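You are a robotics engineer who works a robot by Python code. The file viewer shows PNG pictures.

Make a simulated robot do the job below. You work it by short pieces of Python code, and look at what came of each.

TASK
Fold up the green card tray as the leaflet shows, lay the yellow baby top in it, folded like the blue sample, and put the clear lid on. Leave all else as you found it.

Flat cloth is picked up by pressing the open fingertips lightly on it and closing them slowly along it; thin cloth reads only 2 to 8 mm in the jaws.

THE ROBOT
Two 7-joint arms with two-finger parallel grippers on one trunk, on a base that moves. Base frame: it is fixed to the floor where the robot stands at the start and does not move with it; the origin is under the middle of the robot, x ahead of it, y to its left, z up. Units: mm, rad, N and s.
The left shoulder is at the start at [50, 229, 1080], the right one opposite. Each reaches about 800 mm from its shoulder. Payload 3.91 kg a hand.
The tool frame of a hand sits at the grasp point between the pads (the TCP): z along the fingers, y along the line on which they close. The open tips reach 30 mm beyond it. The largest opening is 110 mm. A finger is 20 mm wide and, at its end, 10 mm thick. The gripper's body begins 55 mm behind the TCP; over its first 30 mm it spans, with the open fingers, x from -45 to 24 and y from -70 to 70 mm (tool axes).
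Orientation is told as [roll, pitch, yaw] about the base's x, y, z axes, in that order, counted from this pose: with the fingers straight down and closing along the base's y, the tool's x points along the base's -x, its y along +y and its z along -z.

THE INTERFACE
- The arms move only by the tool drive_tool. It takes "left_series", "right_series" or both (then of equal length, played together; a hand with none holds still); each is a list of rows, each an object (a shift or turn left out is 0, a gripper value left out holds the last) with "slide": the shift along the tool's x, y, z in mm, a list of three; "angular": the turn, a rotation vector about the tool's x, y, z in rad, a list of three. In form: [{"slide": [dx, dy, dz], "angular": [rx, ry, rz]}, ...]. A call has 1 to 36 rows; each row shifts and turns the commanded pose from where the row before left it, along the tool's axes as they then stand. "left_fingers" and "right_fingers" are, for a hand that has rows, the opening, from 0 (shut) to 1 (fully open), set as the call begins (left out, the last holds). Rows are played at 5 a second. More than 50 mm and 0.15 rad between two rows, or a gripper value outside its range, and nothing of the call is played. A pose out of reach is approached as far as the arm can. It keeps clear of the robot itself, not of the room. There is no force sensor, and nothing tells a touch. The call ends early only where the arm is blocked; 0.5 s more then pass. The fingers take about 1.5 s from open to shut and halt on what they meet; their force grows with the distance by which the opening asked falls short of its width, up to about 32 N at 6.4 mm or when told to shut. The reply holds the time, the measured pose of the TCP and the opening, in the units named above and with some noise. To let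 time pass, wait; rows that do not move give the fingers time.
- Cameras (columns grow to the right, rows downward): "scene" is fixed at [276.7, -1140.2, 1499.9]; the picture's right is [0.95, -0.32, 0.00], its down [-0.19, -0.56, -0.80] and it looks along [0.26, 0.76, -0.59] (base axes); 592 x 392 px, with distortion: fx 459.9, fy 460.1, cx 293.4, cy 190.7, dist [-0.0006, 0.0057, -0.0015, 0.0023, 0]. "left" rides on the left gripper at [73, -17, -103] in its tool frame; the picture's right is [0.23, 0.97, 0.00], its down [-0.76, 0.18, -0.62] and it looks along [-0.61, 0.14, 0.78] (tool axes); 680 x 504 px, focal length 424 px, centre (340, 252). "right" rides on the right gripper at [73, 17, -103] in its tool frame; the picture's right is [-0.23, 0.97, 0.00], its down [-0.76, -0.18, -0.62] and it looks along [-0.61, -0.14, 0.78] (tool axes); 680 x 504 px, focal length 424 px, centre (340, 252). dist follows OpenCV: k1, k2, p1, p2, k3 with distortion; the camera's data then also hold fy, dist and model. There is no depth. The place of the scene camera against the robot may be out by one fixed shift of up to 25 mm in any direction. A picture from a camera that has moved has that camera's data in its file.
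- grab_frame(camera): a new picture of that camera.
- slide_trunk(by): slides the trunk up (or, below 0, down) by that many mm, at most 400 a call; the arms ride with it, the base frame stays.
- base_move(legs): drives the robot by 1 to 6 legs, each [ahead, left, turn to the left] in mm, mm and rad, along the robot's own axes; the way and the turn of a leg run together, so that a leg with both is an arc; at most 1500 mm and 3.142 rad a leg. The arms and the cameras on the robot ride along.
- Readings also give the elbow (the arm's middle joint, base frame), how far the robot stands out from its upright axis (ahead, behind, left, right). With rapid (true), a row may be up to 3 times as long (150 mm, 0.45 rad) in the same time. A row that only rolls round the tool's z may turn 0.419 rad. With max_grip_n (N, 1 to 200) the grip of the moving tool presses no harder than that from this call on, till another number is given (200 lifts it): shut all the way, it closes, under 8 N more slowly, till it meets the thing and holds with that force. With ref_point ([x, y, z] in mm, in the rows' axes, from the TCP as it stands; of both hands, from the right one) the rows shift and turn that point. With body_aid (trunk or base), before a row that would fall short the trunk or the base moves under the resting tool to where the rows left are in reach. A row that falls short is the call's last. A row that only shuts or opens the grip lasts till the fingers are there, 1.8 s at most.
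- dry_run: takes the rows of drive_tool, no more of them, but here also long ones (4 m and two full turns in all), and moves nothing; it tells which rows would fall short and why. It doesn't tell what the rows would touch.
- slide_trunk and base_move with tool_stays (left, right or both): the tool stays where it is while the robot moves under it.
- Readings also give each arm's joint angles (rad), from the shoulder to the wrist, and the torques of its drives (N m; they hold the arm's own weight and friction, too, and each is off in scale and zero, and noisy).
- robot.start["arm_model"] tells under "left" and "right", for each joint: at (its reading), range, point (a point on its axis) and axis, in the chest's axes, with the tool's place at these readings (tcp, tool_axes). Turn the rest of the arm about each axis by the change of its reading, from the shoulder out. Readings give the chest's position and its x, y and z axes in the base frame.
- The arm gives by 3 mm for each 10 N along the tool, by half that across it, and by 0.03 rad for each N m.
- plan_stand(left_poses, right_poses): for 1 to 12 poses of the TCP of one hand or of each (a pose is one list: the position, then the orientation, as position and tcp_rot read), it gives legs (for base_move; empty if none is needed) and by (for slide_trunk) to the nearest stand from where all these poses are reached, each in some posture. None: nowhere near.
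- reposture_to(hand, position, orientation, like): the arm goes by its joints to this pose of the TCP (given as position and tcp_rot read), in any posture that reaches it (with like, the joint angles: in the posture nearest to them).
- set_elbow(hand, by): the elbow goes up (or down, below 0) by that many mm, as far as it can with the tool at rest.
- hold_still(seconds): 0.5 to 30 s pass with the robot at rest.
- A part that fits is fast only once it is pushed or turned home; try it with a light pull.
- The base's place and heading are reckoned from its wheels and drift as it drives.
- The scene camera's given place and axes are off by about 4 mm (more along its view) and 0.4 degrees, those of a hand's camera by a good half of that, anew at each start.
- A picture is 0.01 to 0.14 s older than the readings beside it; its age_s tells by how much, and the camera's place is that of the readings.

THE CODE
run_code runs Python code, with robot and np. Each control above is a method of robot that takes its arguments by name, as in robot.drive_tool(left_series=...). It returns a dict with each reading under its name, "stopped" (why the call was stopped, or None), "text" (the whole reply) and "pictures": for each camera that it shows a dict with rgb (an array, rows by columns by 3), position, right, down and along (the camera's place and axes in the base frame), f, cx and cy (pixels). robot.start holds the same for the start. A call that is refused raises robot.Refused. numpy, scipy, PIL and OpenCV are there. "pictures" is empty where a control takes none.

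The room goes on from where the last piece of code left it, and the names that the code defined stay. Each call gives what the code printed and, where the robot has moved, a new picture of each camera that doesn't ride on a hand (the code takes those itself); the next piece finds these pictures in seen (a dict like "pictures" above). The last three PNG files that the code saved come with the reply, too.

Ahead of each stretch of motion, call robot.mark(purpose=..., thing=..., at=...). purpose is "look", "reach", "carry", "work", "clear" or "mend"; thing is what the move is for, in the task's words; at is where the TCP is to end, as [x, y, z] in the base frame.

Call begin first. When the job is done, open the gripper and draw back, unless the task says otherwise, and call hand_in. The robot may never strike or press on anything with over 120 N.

Request:
begin()

```text
The code runs in /workdir/runs/start0.
t: 0.0
left_position: [483.5, 52.2, 982.2]
left_tcp_rot: [0.0, 0.0, -0.001]
left_grip_width: 109.9
left_joint angles: [1.435, 0.264, -1.077, 1.478, 1.381, -2.011, 1.14]
left_joint torques: [15.47, 0.29, 6.39, -0.76, 0.06, 0.37, -0.11]
left_elbow: [355.0, 295.1, 1049.4]
right_position: [132.1, -580.1, 995.3]
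right_tcp_rot: [-0.001, 0.0, 0.0]
right_grip_width: 110.1
right_joint angles: [1.768, 0.356, 1.279, 1.95, -1.827, -1.703, -2.349]
right_joint torques: [7.16, -2.03, -4.42, -0.52, 0.09, -0.09, -0.04]
right_elbow: [327.3, -355.9, 1140.6]
trunk travel left (down, up): [-300.0, 203.0]
robot x, y, heading: [-2.8, 0.9, -0.0]
stands out: [529.0, 295.0, 363.0, 650.0]
chest position: [-0.4, -0.9, 1080.5]
chest axes: [[1.0, 0.0, 0.0], [0.0, 1.0, 0.0], [0.0, 0.0, 1.0]]
at 0 s; pictures: scene
```

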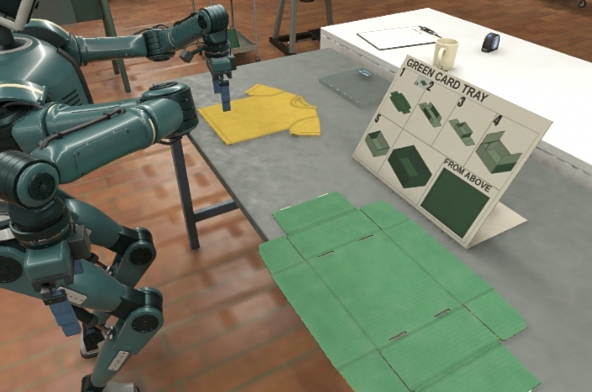

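```python
import numpy as np, cv2
from PIL import Image
print(robot.start.keys())
print(robot.start['text'])
print(robot.start['arm_model'])
for c in ['scene','left','right']:
    r=robot.grab_frame(camera=c)
    p=r['pictures'][c]
    print(c,{k:(v if k!='rgb' else v.shape) for k,v in p.items()})
    im=Image.fromarray(p['rgb'])
    if c=='scene': im=im.resize((im.width*3,im.height*3),Image.LANCZOS)
    im.save(c+'.png')
```

```text
dict_keys(['stopped', 'text', 't', 'left_position', 'left_tcp_rot', 'left_grip_width', 'left_joint angles', 'left_joint torques', 'left_elbow', 'right_position', 'right_tcp_rot', 'right_grip_width', 'right_joint angles', 'right_joint torques', 'right_elbow', 'trunk travel left (down, up)', 'robot x, y, heading', 'stands out', 'chest position', 'chest axes', 'pictures', 'arm_model'])
t: 0.0
left_position: [483.5, 52.2, 982.2]
left_tcp_rot: [0.0, 0.0, -0.001]
left_grip_width: 109.9
left_joint angles: [1.435, 0.264, -1.077, 1.478, 1.381, -2.011, 1.14]
left_joint torques: [15.47, 0.29, 6.39, -0.76, 0.06, 0.37, -0.11]
left_elbow: [355.0, 295.1, 1049.4]
right_position: [132.1, -580.1, 995.3]
right_tcp_rot: [-0.001, 0.0, 0.0]
right_grip_width: 110.1
right_joint angles: [1.768, 0.356, 1.279, 1.95, -1.827, -1.703, -2.349]
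right_joint torques: [7.16, -2.03, -4.42, -0.52, 0.09, -0.09, -0.04]
right_elbow: [327.3, -355.9, 1140.6]
trunk travel left (down, up): [-300.0, 203.0]
robot x, y, heading: [-2.8, 0.9, -0.0]
stands out: [529.0, 295.0, 363.0, 650.0]
chest position: [-0.4, -0.9, 1080.5]
chest axes: [[1.0, 0.0, 0.0], [0.0, 1.0, 0.0], [0.0, 0.0, 1.0]]
{'left': {'at': [1.43396, 0.26285, -1.076, 1.47899, 1.38021, -2.0101, 1.14022], 'range': [[-1.15192, 2.96706], [-0.40143, 2.56563], [-2.56563, 2.56563], [0.03491, 2.51327], [-2.86234, 2.86234], [-2.00713, 2.00713], [-3.00197, 3.00197]], 'point': [[50.0, 164.6, 0.0], [50.0, 229.0, 0.0], [139.0, 253.2, -12.2], [352.4, 292.6, -32.0], [407.2, 220.3, 5.3], [484.2, 52.6, 92.1], [484.2, 52.6, 37.1]], 'axis': [[0.0, -1.0, 0.0], [0.1364, 0.0, 0.9907], [-0.9566, -0.2599, 0.1317], [0.0022, -0.4585, -0.8887], [-0.3778, 0.8225, -0.4252], [-0.9087, -0.4174, 0.0], [0.0, 0.0, 1.0]], 'slides': [False, False, False, False, False, False, False], 'tcp': [484.2, 52.6, -97.9], 'tool_axes': [[-1.0, -0.0001, 0.0], [-0.0001, 1.0, 0.0], [0.0, 0.0, -1.0]]}, 'right': {'at': [1.76837, 0.35657, 1.2795, 1.94901, -1.82649, -1.70396, -2.34991], 'range': [[-1.15192, 2.96706], [-0.40143, 2.56563], [-2.56563, 2.56563], [0.03491, 2.51327], [-2.86234, 2.86234], [-2.00713, 2.00713], [-3.00197, 3.00197]], 'point': [[50.0, -164.6, 0.0], [50.0, -229.0, 0.0], [135.5, -261.5, 17.1], [327.2, -355.1, 61.4], [274.6, -436.0, 79.1], [132.5, -579.9, 106.2], [132.5, -579.9, 51.2]], 'axis': [[0.0, -1.0, 0.0], [0.1963, 0.0, -0.9805], [0.9189, -0.349, 0.184], [0.0898, -0.2692, -0.9589], [-0.6963, -0.7054, 0.1328], [-0.7117, 0.7025, 0.0], [0.0, -0.0001, -1.0]], 'slides': [False, False, False, False, False, False, False], 'tcp': [132.5, -579.9, -83.8], 'tool_axes': [[-1.0, -0.0001, 0.0], [-0.0001, 1.0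, -0.0001], [0.0, -0.0001, -1.0]]}}
scene {'position': array([  276.7, -1140.2,  1499.9]), 'right': array([ 0.9481, -0.3179,  0.    ]), 'down': array([-0.1888, -0.5629, -0.8047]), 'along': array([ 0.2558,  0.7629, -0.5937]), 'f': 459.9, 'cx': 293.4, 'cy': 190.7, 'fy': 460.1, 'dist': array([-0.0006,  0.0057, -0.0015,  0.0023,  0.    ]), 'model': 'radial', 'age_s': 0.039, 'rgb': (392, 592, 3)}
left {'position': array([ 411.2,   35.7, 1085.4]), 'right': array([-2.276e-01,  9.737e-01,  6.000e-04]), 'down': array([0.761 , 0.1774, 0.624 ]), 'along': array([ 0.6075,  0.1426, -0.7815]), 'f': 423.9, 'cx': 340.0, 'cy': 252.0, 'age_s': 0.033, 'rgb': (504, 680, 3)}
right {'position': array([  58.5, -561.8, 1099.5]), 'right': array([ 2.272e-01,  9.739e-01, -3.000e-04]), 'down': array([ 0.7614, -0.1774,  0.6235]), 'along': array([ 0.6072, -0.1419, -0.7818]), 'f': 423.9, 'cx': 340.0, 'cy': 252.0, 'age_s': 0.041, 'rgb': (504, 680, 3)}
at 0 s; pictures: scene.png, left.png, right.png
```

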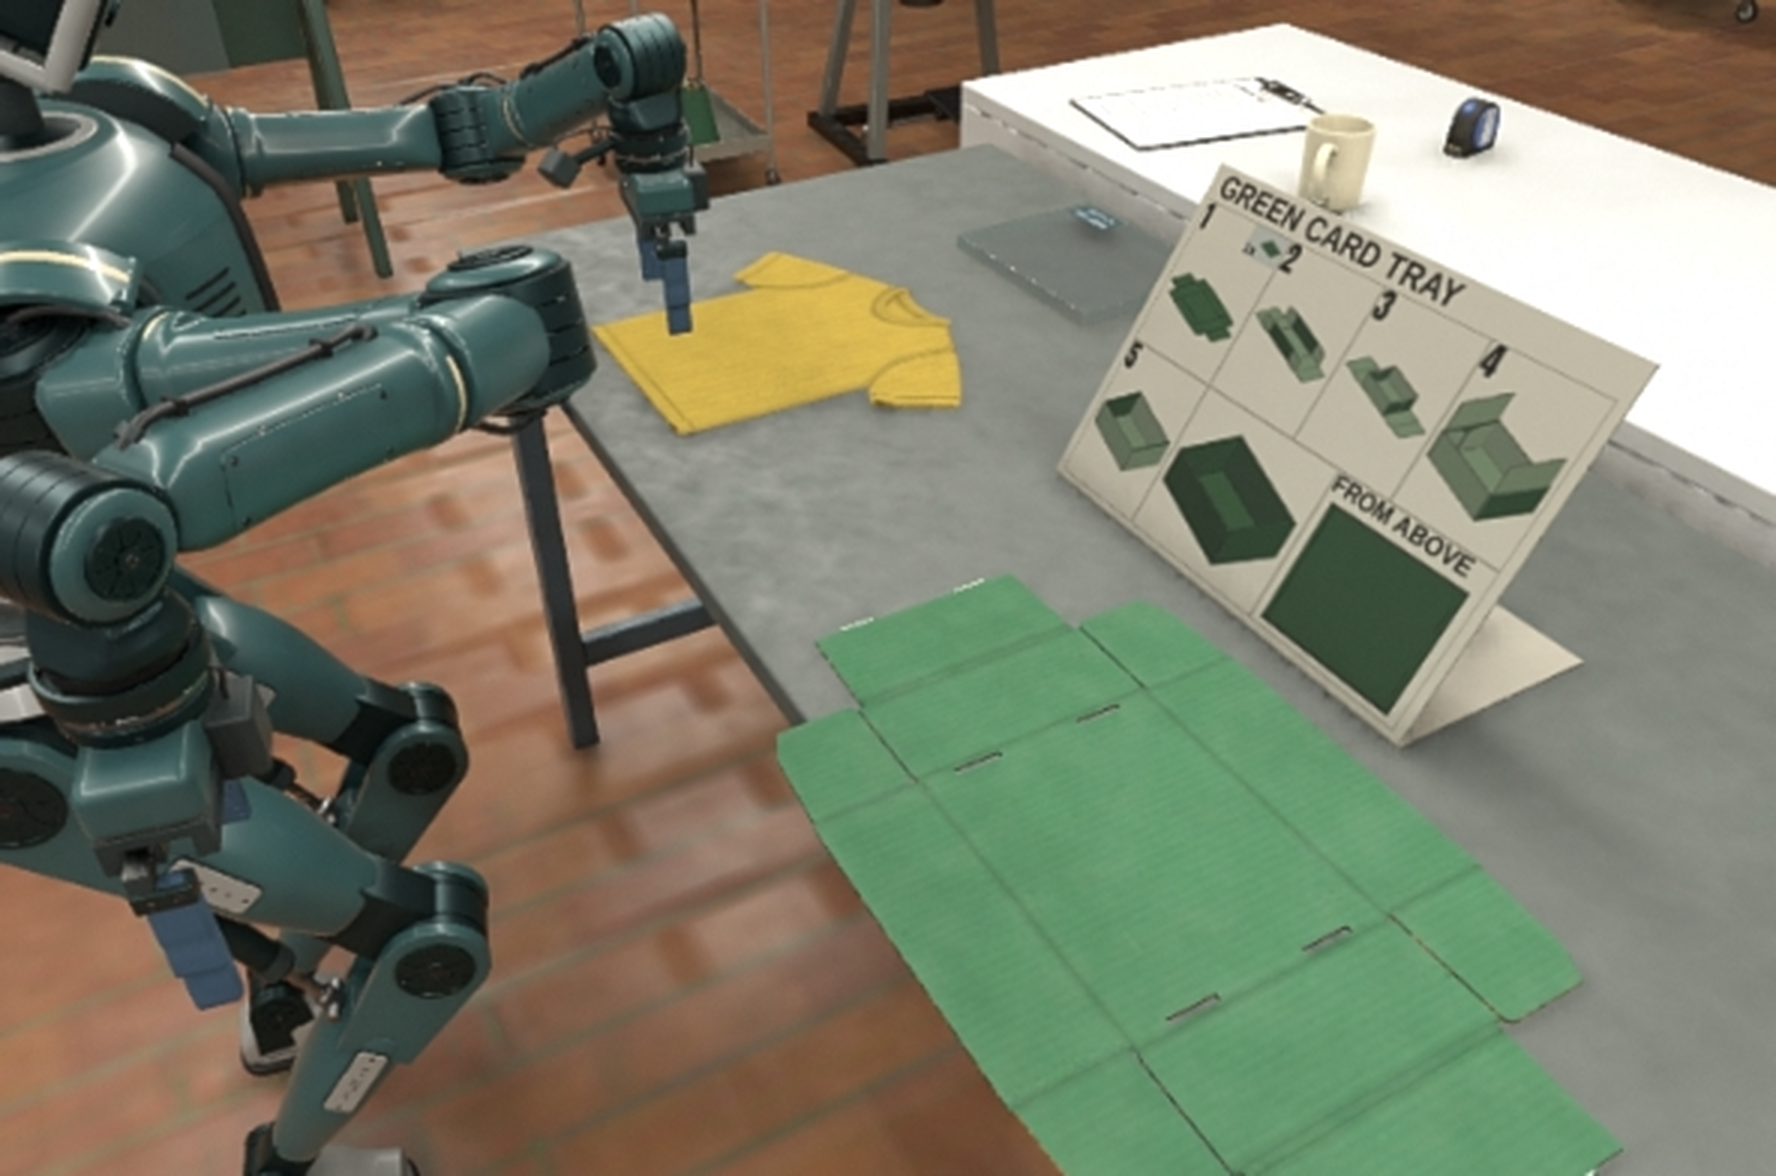

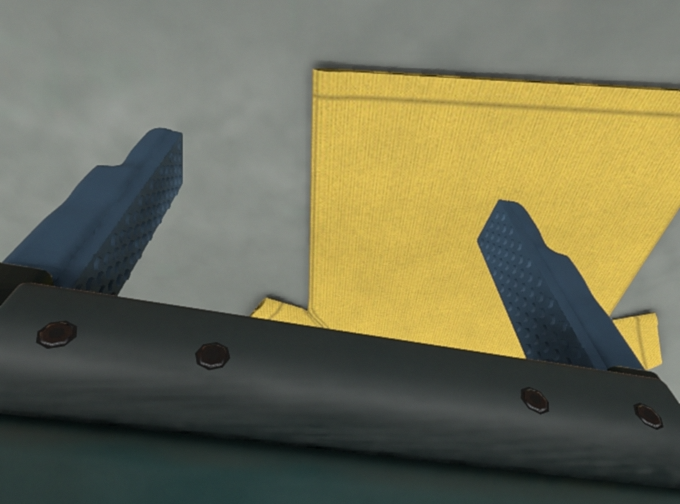

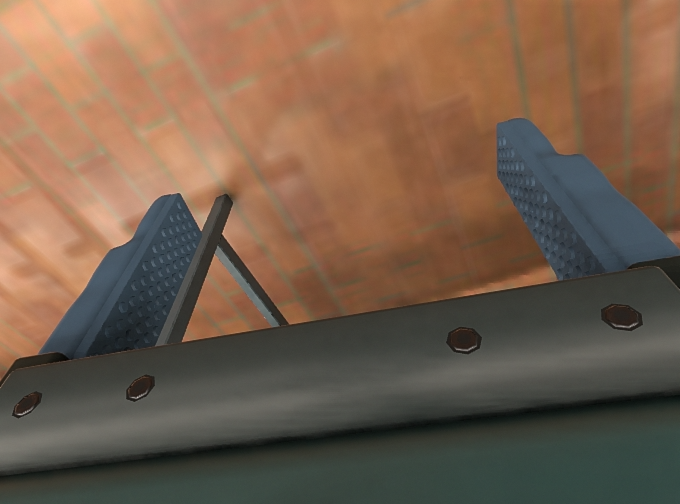

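```python
def avg(c,n=8):
    fr=[robot.grab_frame(camera=c)['pictures'][c] for i in range(n)]
    p=dict(fr[-1]); p['rgb']=np.mean([f['rgb'].astype(float) for f in fr],0).round().astype(np.uint8)
    return p
def crop(p,x0,y0,x1,y1,s,name):
    im=Image.fromarray(p['rgb'][y0:y1,x0:x1]); im=im.resize((int(im.width*s),int(im.height*s)),Image.BICUBIC); im.save(name)
S0=avg('scene',16)
crop(S0,345,45,560,255,6,'a.png')
crop(S0,180,40,420,160,6,'b.png')
crop(S0,250,180,550,392,5,'c.png')
```

```text
at 0 s; pictures: a.png, b.png, c.png
```

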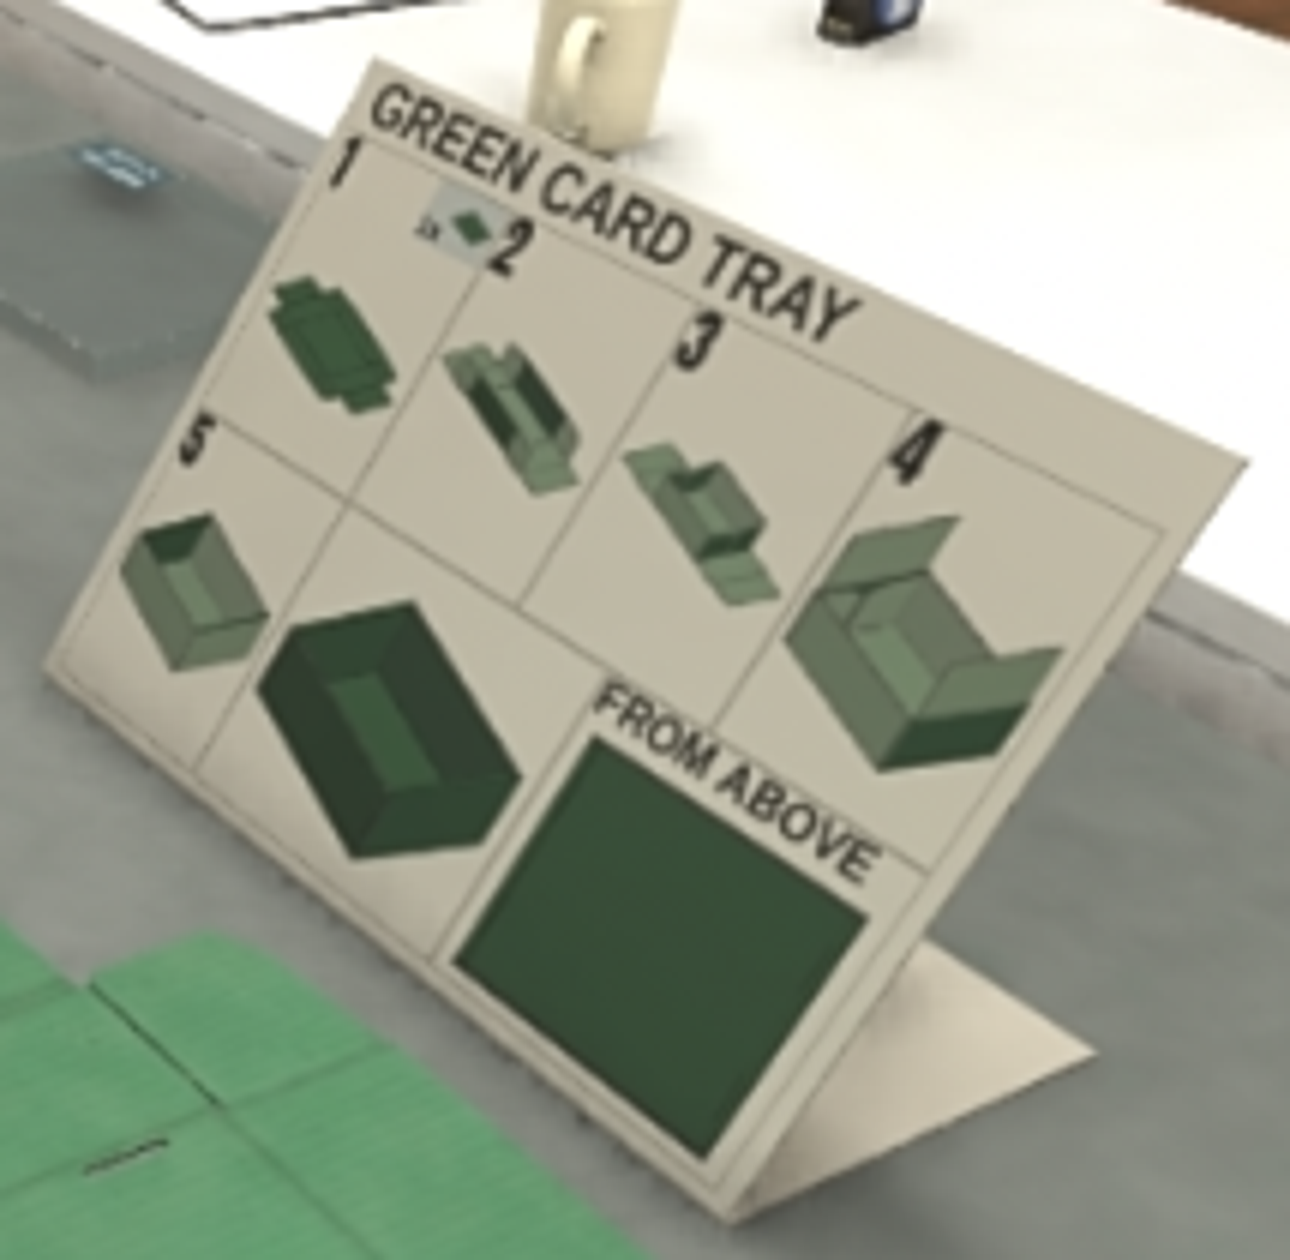

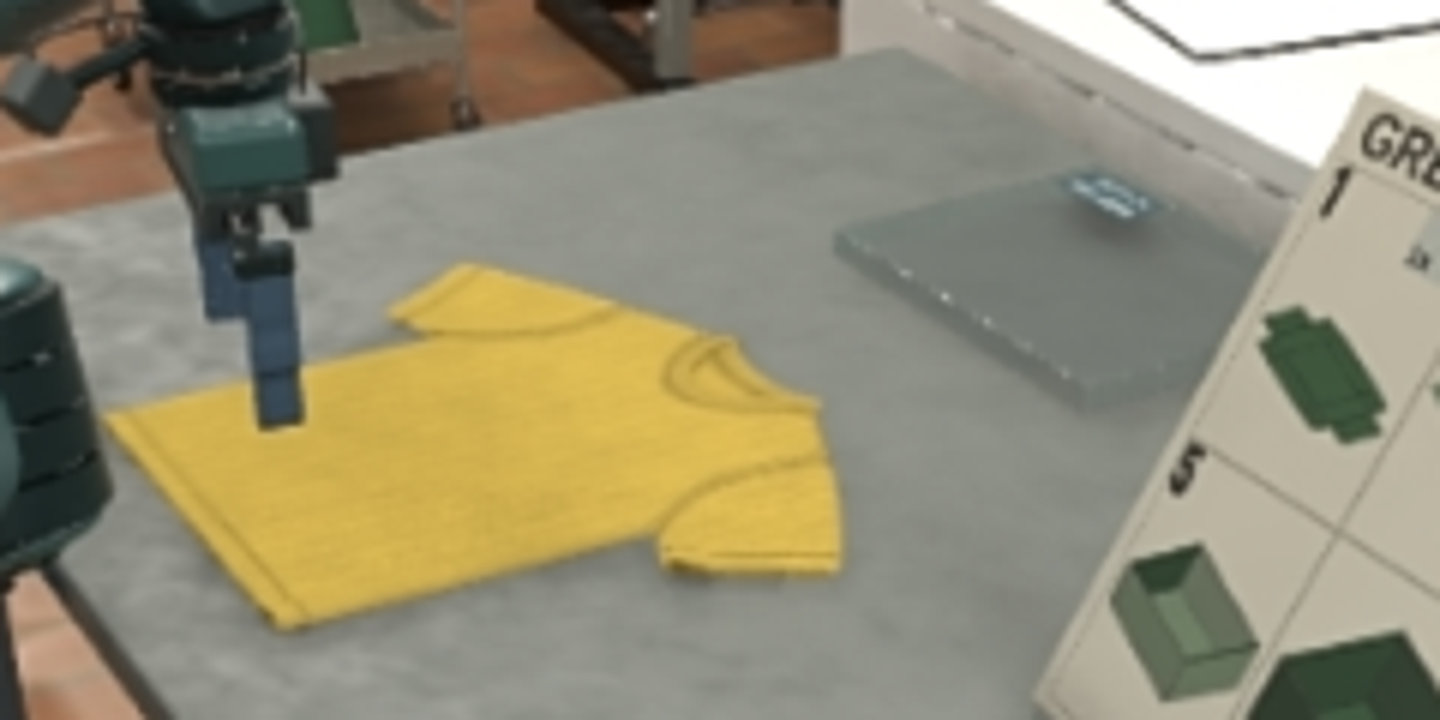

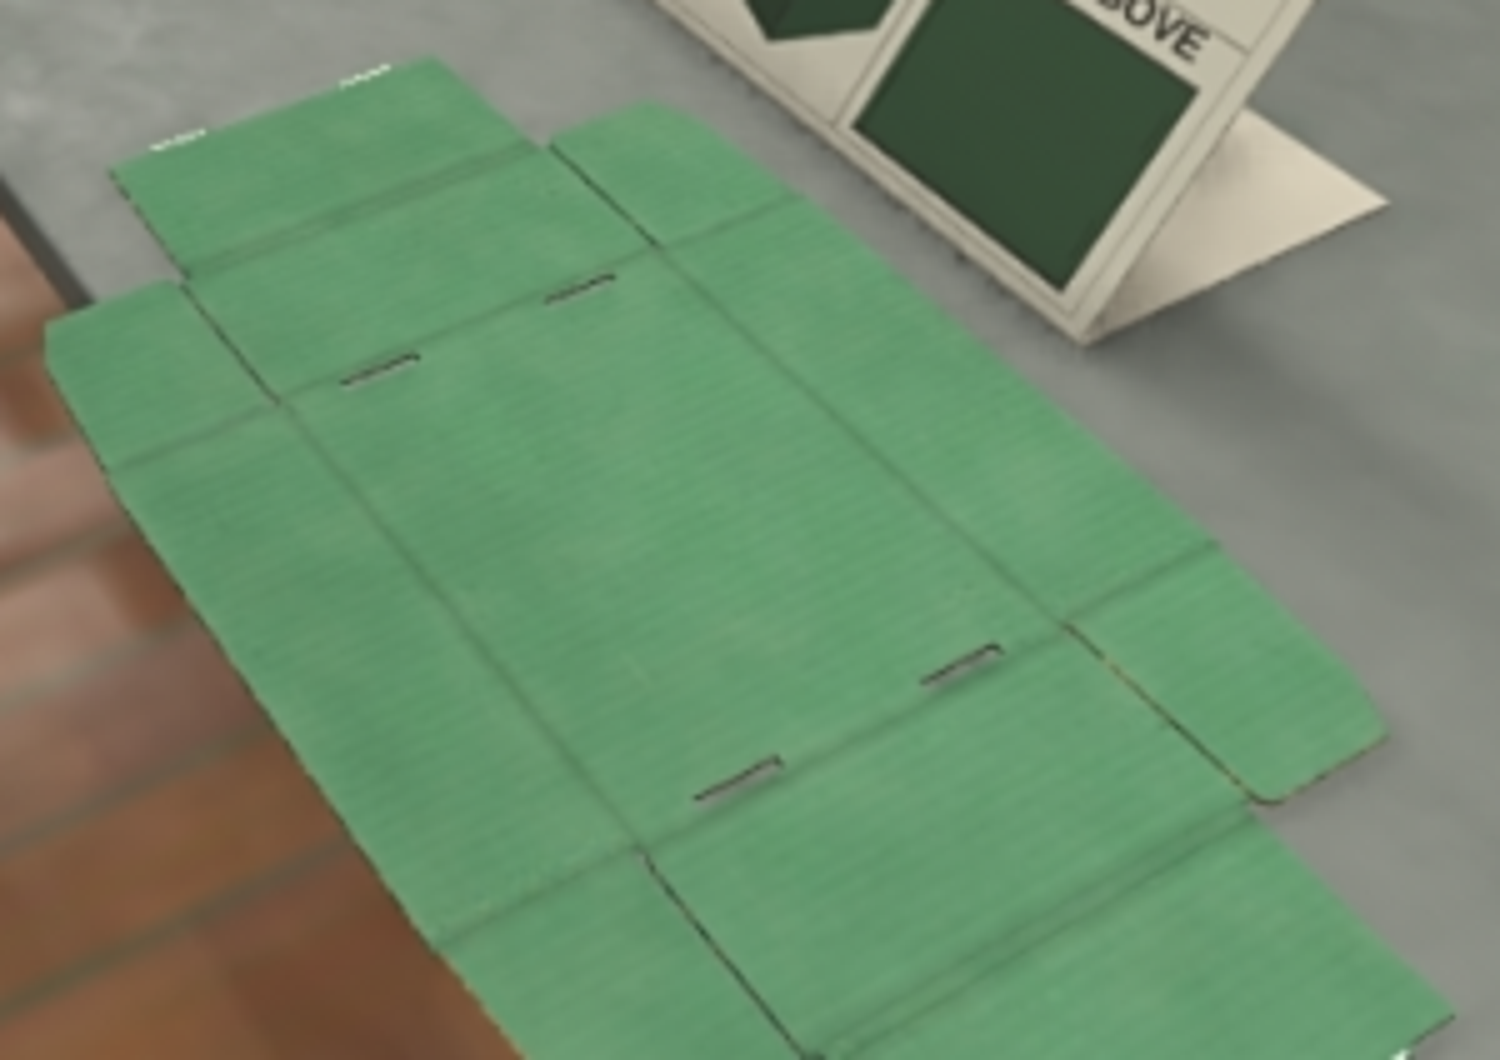

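```python
from scipy.spatial.transform import Rotation as Rot
def ray(p,u,v):
    f=p['f']; fy=p.get('fy',f)
    if 'dist' in p:
        K=np.array([[f,0,p['cx']],[0,fy,p['cy']],[0,0,1]])
        x,y=cv2.undistortPoints(np.array([[[u,v]]],float),K,np.array(p['dist'],float))[0,0]
    else:
        x=(u-p['cx'])/f; y=(v-p['cy'])/fy
    d=np.array(p['along'])+x*np.array(p['right'])+y*np.array(p['down'])
    return np.array(p['position'],float), d/np.linalg.norm(d)
def onz(p,u,v,z):
    o,d=ray(p,u,v); return o+d*(z-o[2])/d[2]
def proj(p,X):
    X=np.atleast_2d(np.array(X,float))-p['position']
    x=X@p['right']/(X@p['along']); y=X@p['down']/(X@p['along'])
    if 'dist' in p:
        k1,k2,p1,p2,k3=p['dist']; r2=x*x+y*y; s=1+k1*r2+k2*r2**2+k3*r2**3
        x,y=x*s+2*p1*x*y+p2*(r2+2*x*x), y*s+p1*(r2+2*y*y)+2*p2*x*y
    return np.stack([p['cx']+p['f']*x,p['cy']+p.get('fy',p['f'])*y],1)
def tri(obs):
    A=np.zeros((3,3)); b=np.zeros(3); rs=[]
    for p,u,v in obs:
        o,d=ray(p,u,v); M=np.eye(3)-np.outer(d,d); A+=M; b+=M@o; rs.append((o,M))
    X=np.linalg.solve(A,b)
    return X,[np.linalg.norm(M@(X-o)) for o,M in rs]
np.set_printoptions(precision=1,suppress=True,linewidth=160)
L0=avg('left',4)
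def sb(x,y): return 180+(x+.5)/6-.5, 40+(y+.5)/6-.5
def sc(x,y): return 250+(x+.5)/5-.5, 180+(y+.5)/5-.5
print(tri([(S0,*sb(283,630)),(L0,313,69)]))
print(tri([(S0,*sb(662,570)),(L0,266,297)]))
print(tri([(S0,*sb(388,316)),(L0,657,313)]))
for z in [720,750]:
  print(z)
  for n,q in dict(bNL=(281,403),bFL=(661,248),bFR=(1064,623),bNR=(641,849),nL=(106,471),fL=(803,196),fR=(1220,542),nR=(440,947),tipLN=(108,168),tipLF=(434,56),tipRF=(1455,1017)).items():
    print(n,onz(S0,*sc(*q),z))
```

```text
(array([475.8,  36.7, 805.8]), [np.float64(13.003909573124083), np.float64(13.003909573124334)])
(array([666.4,  30. , 815.7]), [np.float64(13.761667740301704), np.float64(13.76166774030152)])
(array([602.8, 360.2, 822.2]), [np.float64(13.714675309769499), np.float64(13.714675309769488)])
720
bNL [ 552.3 -410.5  720. ]
bFL [ 774.6 -367.7  720. ]
bFR [ 824.9 -640.6  720. ]
bNR [ 602.7 -683.5  720. ]
nL [ 461.3 -426.1  720. ]
fL [ 864.7 -354.2  720. ]
fR [ 917.3 -623.8  720. ]
nR [ 512.  -697.7  720. ]
tipLN [ 524.  -215.4  720. ]
tipLF [ 728.9 -177.5  720. ]
tipRF [ 850.8 -840.3  720. ]
750
bNL [ 541.7 -438.6  750. ]
bFL [ 755.5 -397.4  750. ]
bFR [ 803.8 -659.9  750. ]
bNR [ 590.2 -701.1  750. ]
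nL [ 454.2 -453.6  750. ]
fL [ 842.  -384.5  750. ]
fR [ 892.7 -643.6  750. ]
nR [ 503.  -714.7  750. ]
tipLN [ 514.5 -250.9  750. ]
tipLF [ 711.5 -214.6  750. ]
tipRF [ 828.7 -851.8  750. ]
at 0 s; pictures: none, as the robot has not moved
```

```python
from PIL import ImageDraw
R0=np.diag([-1.,1,-1])
def Rof(rpy): return Rot.from_euler('xyz',rpy).as_matrix()@R0
def rpyof(R): return Rot.from_matrix(R@R0.T).as_euler('xyz')
def fingerpts(pos,R,w):
    P=[]
    for s in (-1,1):
        for x in (-10,10):
            for y in (0,10):
                P.append(np.array(pos)+R@np.array([x,s*(w/2+y),30]))
    return np.array(P)
def cropm(p,x0,y0,x1,y1,s,name,pts=None,lines=None,grid=0):
    im=Image.fromarray(p['rgb'][y0:y1,x0:x1]); im=im.resize((int(im.width*s),int(im.height*s)),Image.BICUBIC)
    d=ImageDraw.Draw(im)
    f=lambda q:((q[0]-x0+.5)*s,(q[1]-y0+.5)*s)
    if pts is not None:
        for q in proj(p,pts):
            a,b=f(q); d.ellipse([a-2,b-2,a+2,b+2],fill='red')
    if lines is not None:
        for L in lines:
            d.line([f(q) for q in proj(p,L)],fill='red',width=1)
    if grid:
        for u in range((x0//grid+1)*grid,x1,grid):
            d.line([f((u,y0)),f((u,y0+8/s))],fill='cyan'); d.text(f((u,y0+8/s)),str(u),fill='cyan')
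        for v in range((y0//grid+1)*grid,y1,grid):
            d.line([f((x0,v)),f((x0+8/s,v))],fill='cyan'); d.text(f((x0+8/s,v)),str(v),fill='cyan')
    im.save(name)
st=robot.start
PL=fingerpts(st['left_position'],Rof(st['left_tcp_rot']),110); PR=fingerpts(st['right_position'],Rof(st['right_tcp_rot']),110)
cropm(S0,200,60,250,125,14,'a.png',PL,grid=10)
cropm(S0,30,250,110,345,10,'b.png',PR,grid=10)
cropm(L0,0,0,680,504,2,'c.png',PL,grid=50)
print(proj(S0,PL),proj(S0,PR))
```

```text
[[236.  102.1]
 [236.8 103.6]
 [228.7 103.1]
 [229.5 104.6]
 [227.6  86.2]
 [226.9  84.9]
 [220.7  87.1]
 [220.1  85.8]] [[ 95.8 308.1]
 [ 95.8 313.4]
 [ 81.3 311.6]
 [ 81.  317. ]
 [ 96.5 257.3]
 [ 96.6 253.3]
 [ 83.6 260.1]
 [ 83.7 256. ]]
at 0 s; pictures: a.png, b.png, c.png
```

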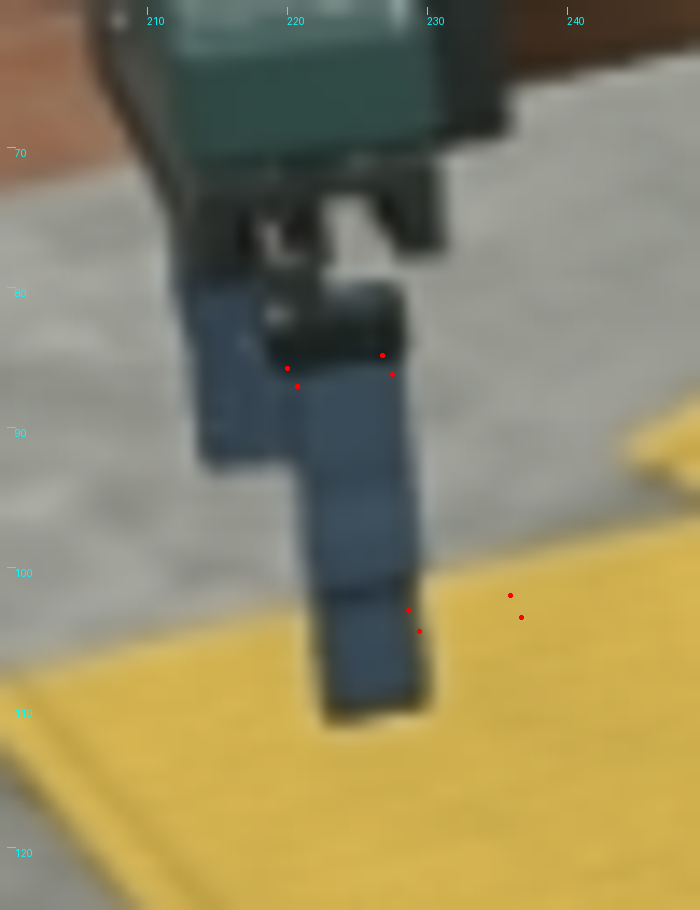

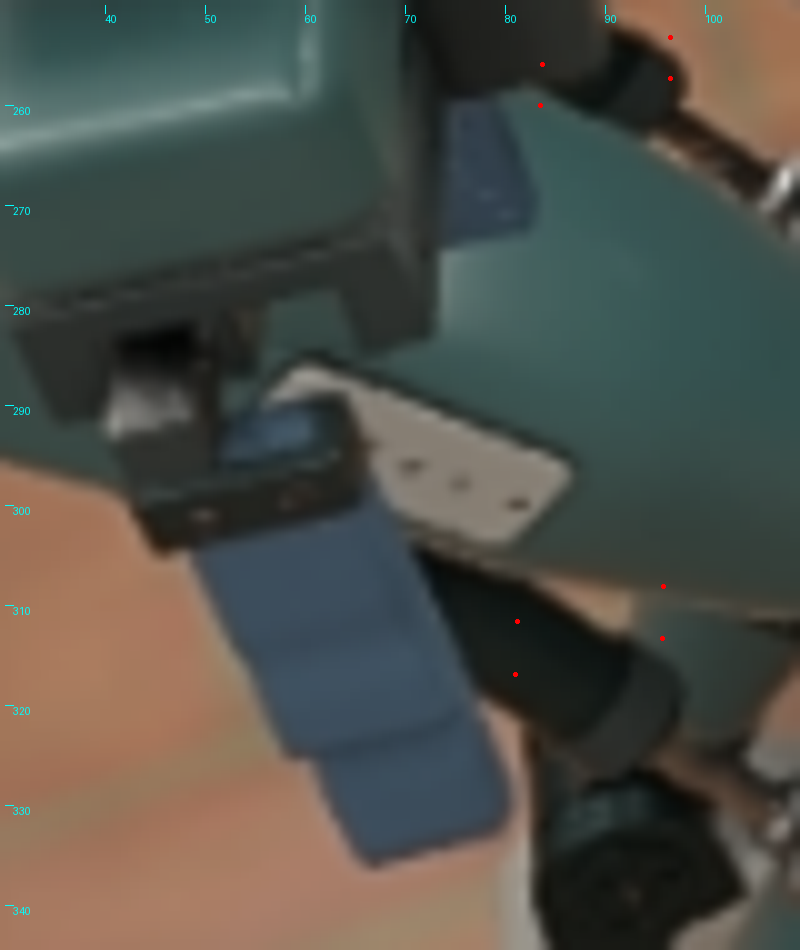

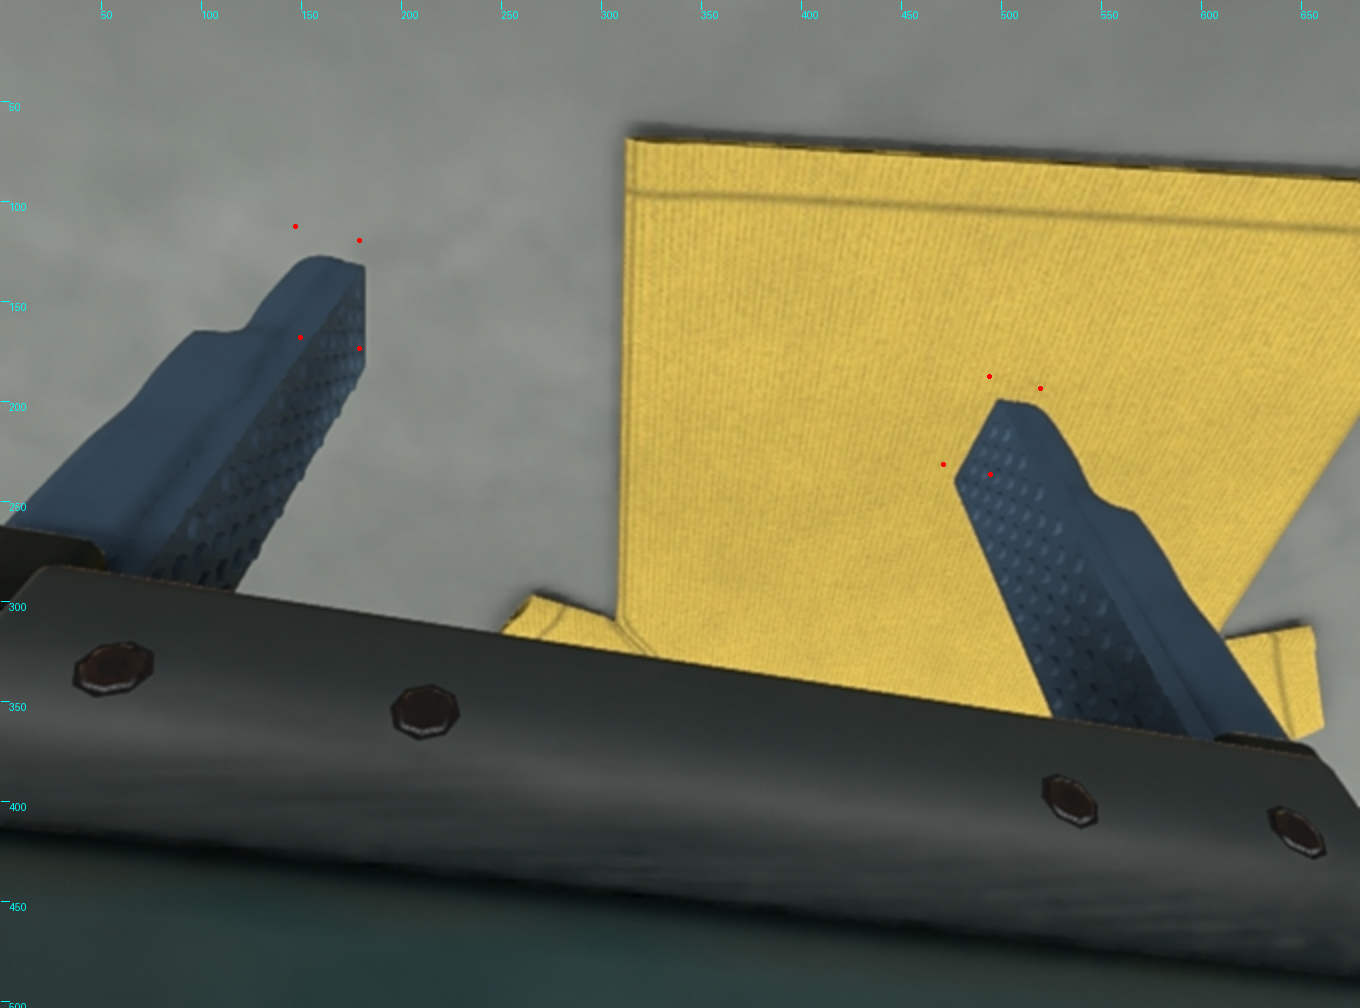

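```python
from scipy.optimize import least_squares
def adj(p,x):
    q=dict(p); Rm=Rot.from_rotvec(x[3:6]).as_matrix()
    q['position']=np.array(p['position'])+x[:3]
    for k in ('right','down','along'): q[k]=Rm@np.array(p[k])
    return q
scal=[((473.5,-12.3,952.2),(222.6,111.3)),((493.5,-12.3,952.2),(230.3,110.2)),((473.5,107.2,952.2),(213.9,93.1)),
((122.1,-644.6,965.3),(65.8,336.5)),((142.1,-644.6,965.3),(80.8,332.4)),((142.1,-525.1,965.3),(83.4,272.4))]
def res(x):
    q=adj(S0,x)
    return np.r_[(proj(q,[a for a,b in scal])-[b for a,b in scal]).ravel()/0.6,x[:3]/15,x[3:]/0.005]
xs=least_squares(res,np.zeros(6),x_scale=[1,1,1,.001,.001,.001]).x
print(xs[:3],xs[3:]*1000,res(xs))
S=adj(S0,xs)
print(tri([(S,*sb(283,630)),(L0,313,69)]))
print(tri([(S,*sb(662,570)),(L0,266,297)]))
print(tri([(S,*sb(388,316)),(L0,657,313)]))
Rr0=avg('right',4)
cropm(L0,130,110,200,200,10,'a.png',grid=10)
cropm(L0,465,185,535,255,10,'b.png',grid=10)
cropm(Rr0,120,100,580,260,4,'c.png',PR,grid=10)
```

```text
[18.6 22.8  5.9] [-0.2 -0.4 -4.1] [ 0.2 -0.  -0.3 -0.   0.4  0.1 -0.2 -0.5  0.3 -0.1 -0.3  0.5  1.2  1.5  0.4 -0.  -0.1 -0.8]
(array([484.2,  36.7, 821.1]), [np.float64(0.767181428810493), np.float64(0.7671814288105192)])
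(array([676.3,  32.3, 822.7]), [np.float64(1.571954245311945), np.float64(1.5719542453118156)])
(array([621.1, 381. , 817.6]), [np.float64(1.5943634356806158), np.float64(1.594363435680482)])
at 0 s; pictures: a.png, b.png, c.png
```

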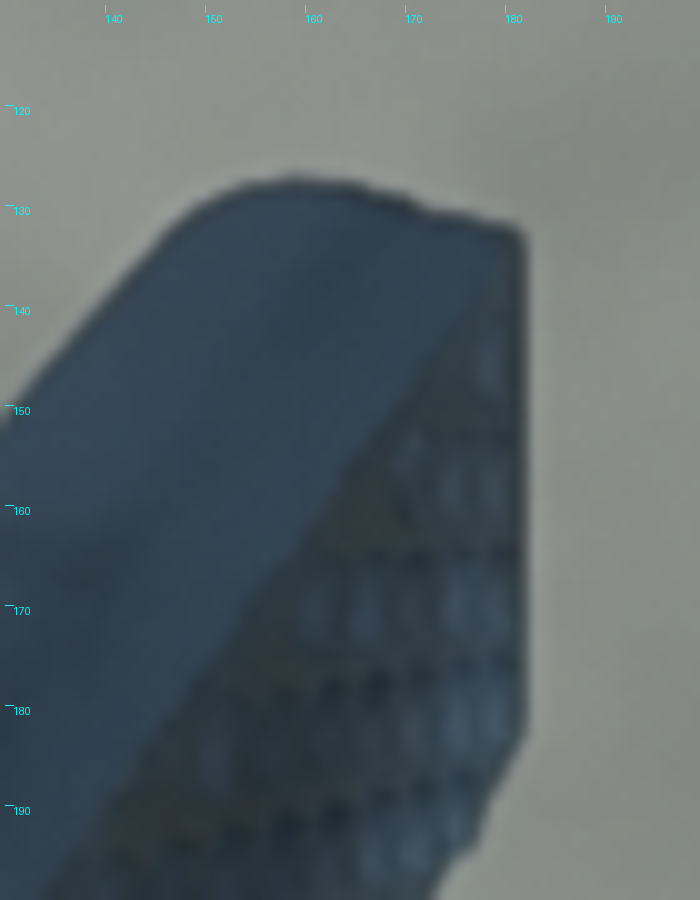

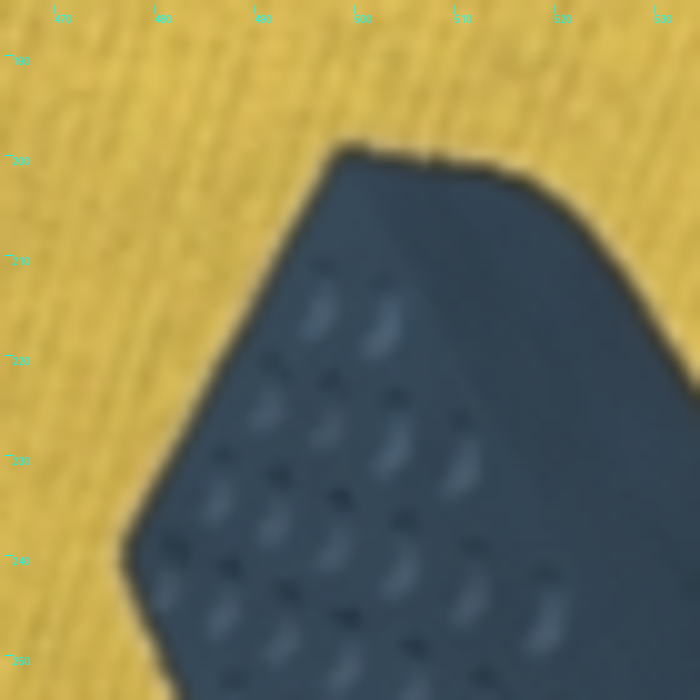

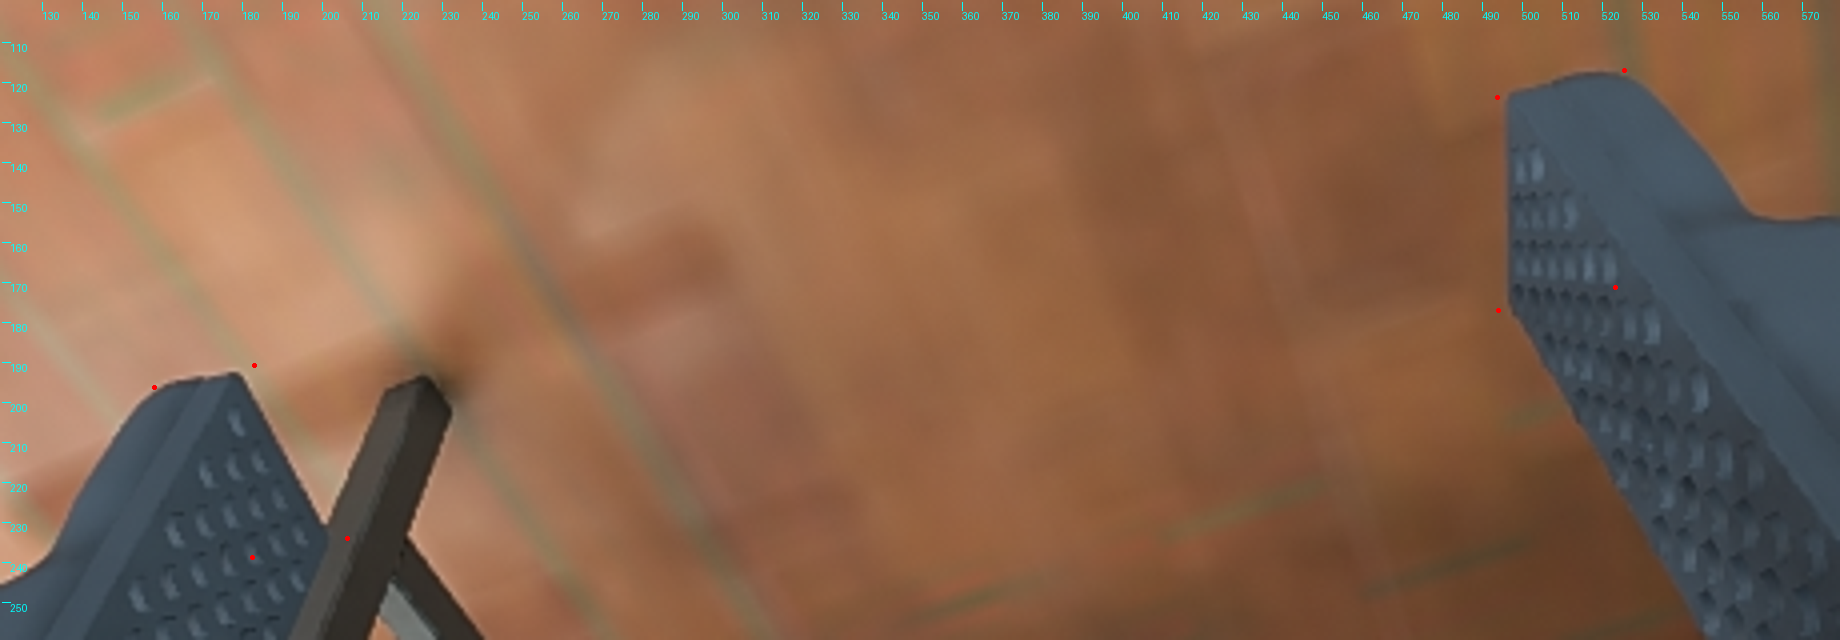

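```python
def readavg(n=6):
    rs=[robot.grab_frame(camera='scene') for i in range(n)]
    return rs
r=robot.grab_frame(camera='left'); print(r['text'])
# nominal hand camera in tool frame
def toolcam(p,pos,R):
    q=dict(p); q['position']=R.T@(p['position']-np.array(pos))
    for k in ('right','down','along'): q[k]=R.T@p[k]
    return q
for h in ('left','right'):
    for i in range(3):
        r=robot.grab_frame(camera=h)
        if h+'_position' in r:
            q=toolcam(r['pictures'][h],r[h+'_position'],Rof(r[h+'_tcp_rot'])); print(q['position'],q['right']*1000,q['along']*1000)
        else: print(r['pictures'][h]['position'],r['pictures'][h]['along']*1000)
def topview(p,x0,x1,y0,y1,z,s,name=None,grid=50):
    # rows: x decreasing downward, cols: y decreasing rightward
    H=int((x1-x0)*s); W=int((y1-y0)*s)
    X,Y=np.meshgrid(x1-(np.arange(H)+.5)/s,y1-(np.arange(W)+.5)/s,indexing='ij')
    P=np.stack([X.ravel(),Y.ravel(),np.full(X.size,z)],1)
    uv=proj(p,P); uv[((P-p['position'])@p['along'])<=1]=-10
    uv=uv.reshape(H,W,2).astype(np.float32)
    im=Image.fromarray(cv2.remap(p['rgb'],uv[...,0],uv[...,1],cv2.INTER_CUBIC))
    d=ImageDraw.Draw(im)
    if grid:
      for x in range(int(np.ceil(x0/grid))*grid,int(x1),grid):
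        d.text((2,(x1-x)*s),str(x),fill='cyan')
        for y in range(int(np.ceil(y0/grid))*grid,int(y1),grid):
            a,b=(y1-y)*s,(x1-x)*s; d.line([a-3,b,a+3,b],fill='cyan'); d.line([a,b-3,a,b+3],fill='cyan')
      for y in range(int(np.ceil(y0/grid))*grid,int(y1),grid): d.text(((y1-y)*s,2),str(y),fill='cyan')
    if name: im.save(name)
    return im
topview(S,350,1250,-950,650,821,1.15,'a.png')
topview(S,400,900,-950,-250,822,2.5,'b.png')
for n,q in dict(bNL=(281,403),bFL=(661,248),bFR=(1064,623),bNR=(641,849),nL=(106,471),fL=(803,196),fR=(1220,542),nR=(440,947),tipLN=(108,168),tipLF=(434,56),tipRF=(1455,1017)).items():
    print(n,onz(S,*sc(*q),822))
```

```text
taken
[ 411.2   35.7 1085.4] [ 607.5  142.6 -781.5]
[ 411.2   35.7 1085.4] [ 607.5  142.6 -781.5]
[ 411.2   35.7 1085.4] [ 607.5  142.6 -781.5]
[  58.5 -561.8 1099.5] [ 607.2 -141.9 -781.8]
[  58.5 -561.8 1099.5] [ 607.2 -141.9 -781.8]
[  58.5 -561.8 1099.5] [ 607.2 -141.9 -781.8]
bNL [ 539.9 -478.8  822. ]
bFL [ 735. -442.  822.]
bFR [ 778.1 -681.5  822. ]
bNR [ 583.1 -718.3  822. ]
nL [ 460.  -492.2  822. ]
fL [ 814.  -430.5  822. ]
fR [ 859.2 -667.   822. ]
nR [ 503.5 -730.4  822. ]
tipLN [ 515.8 -307.7  822. ]
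tipLF [ 695.5 -275.2  822. ]
tipRF [ 800.1 -856.6  822. ]
at 0 s; pictures: a.png, b.png
```

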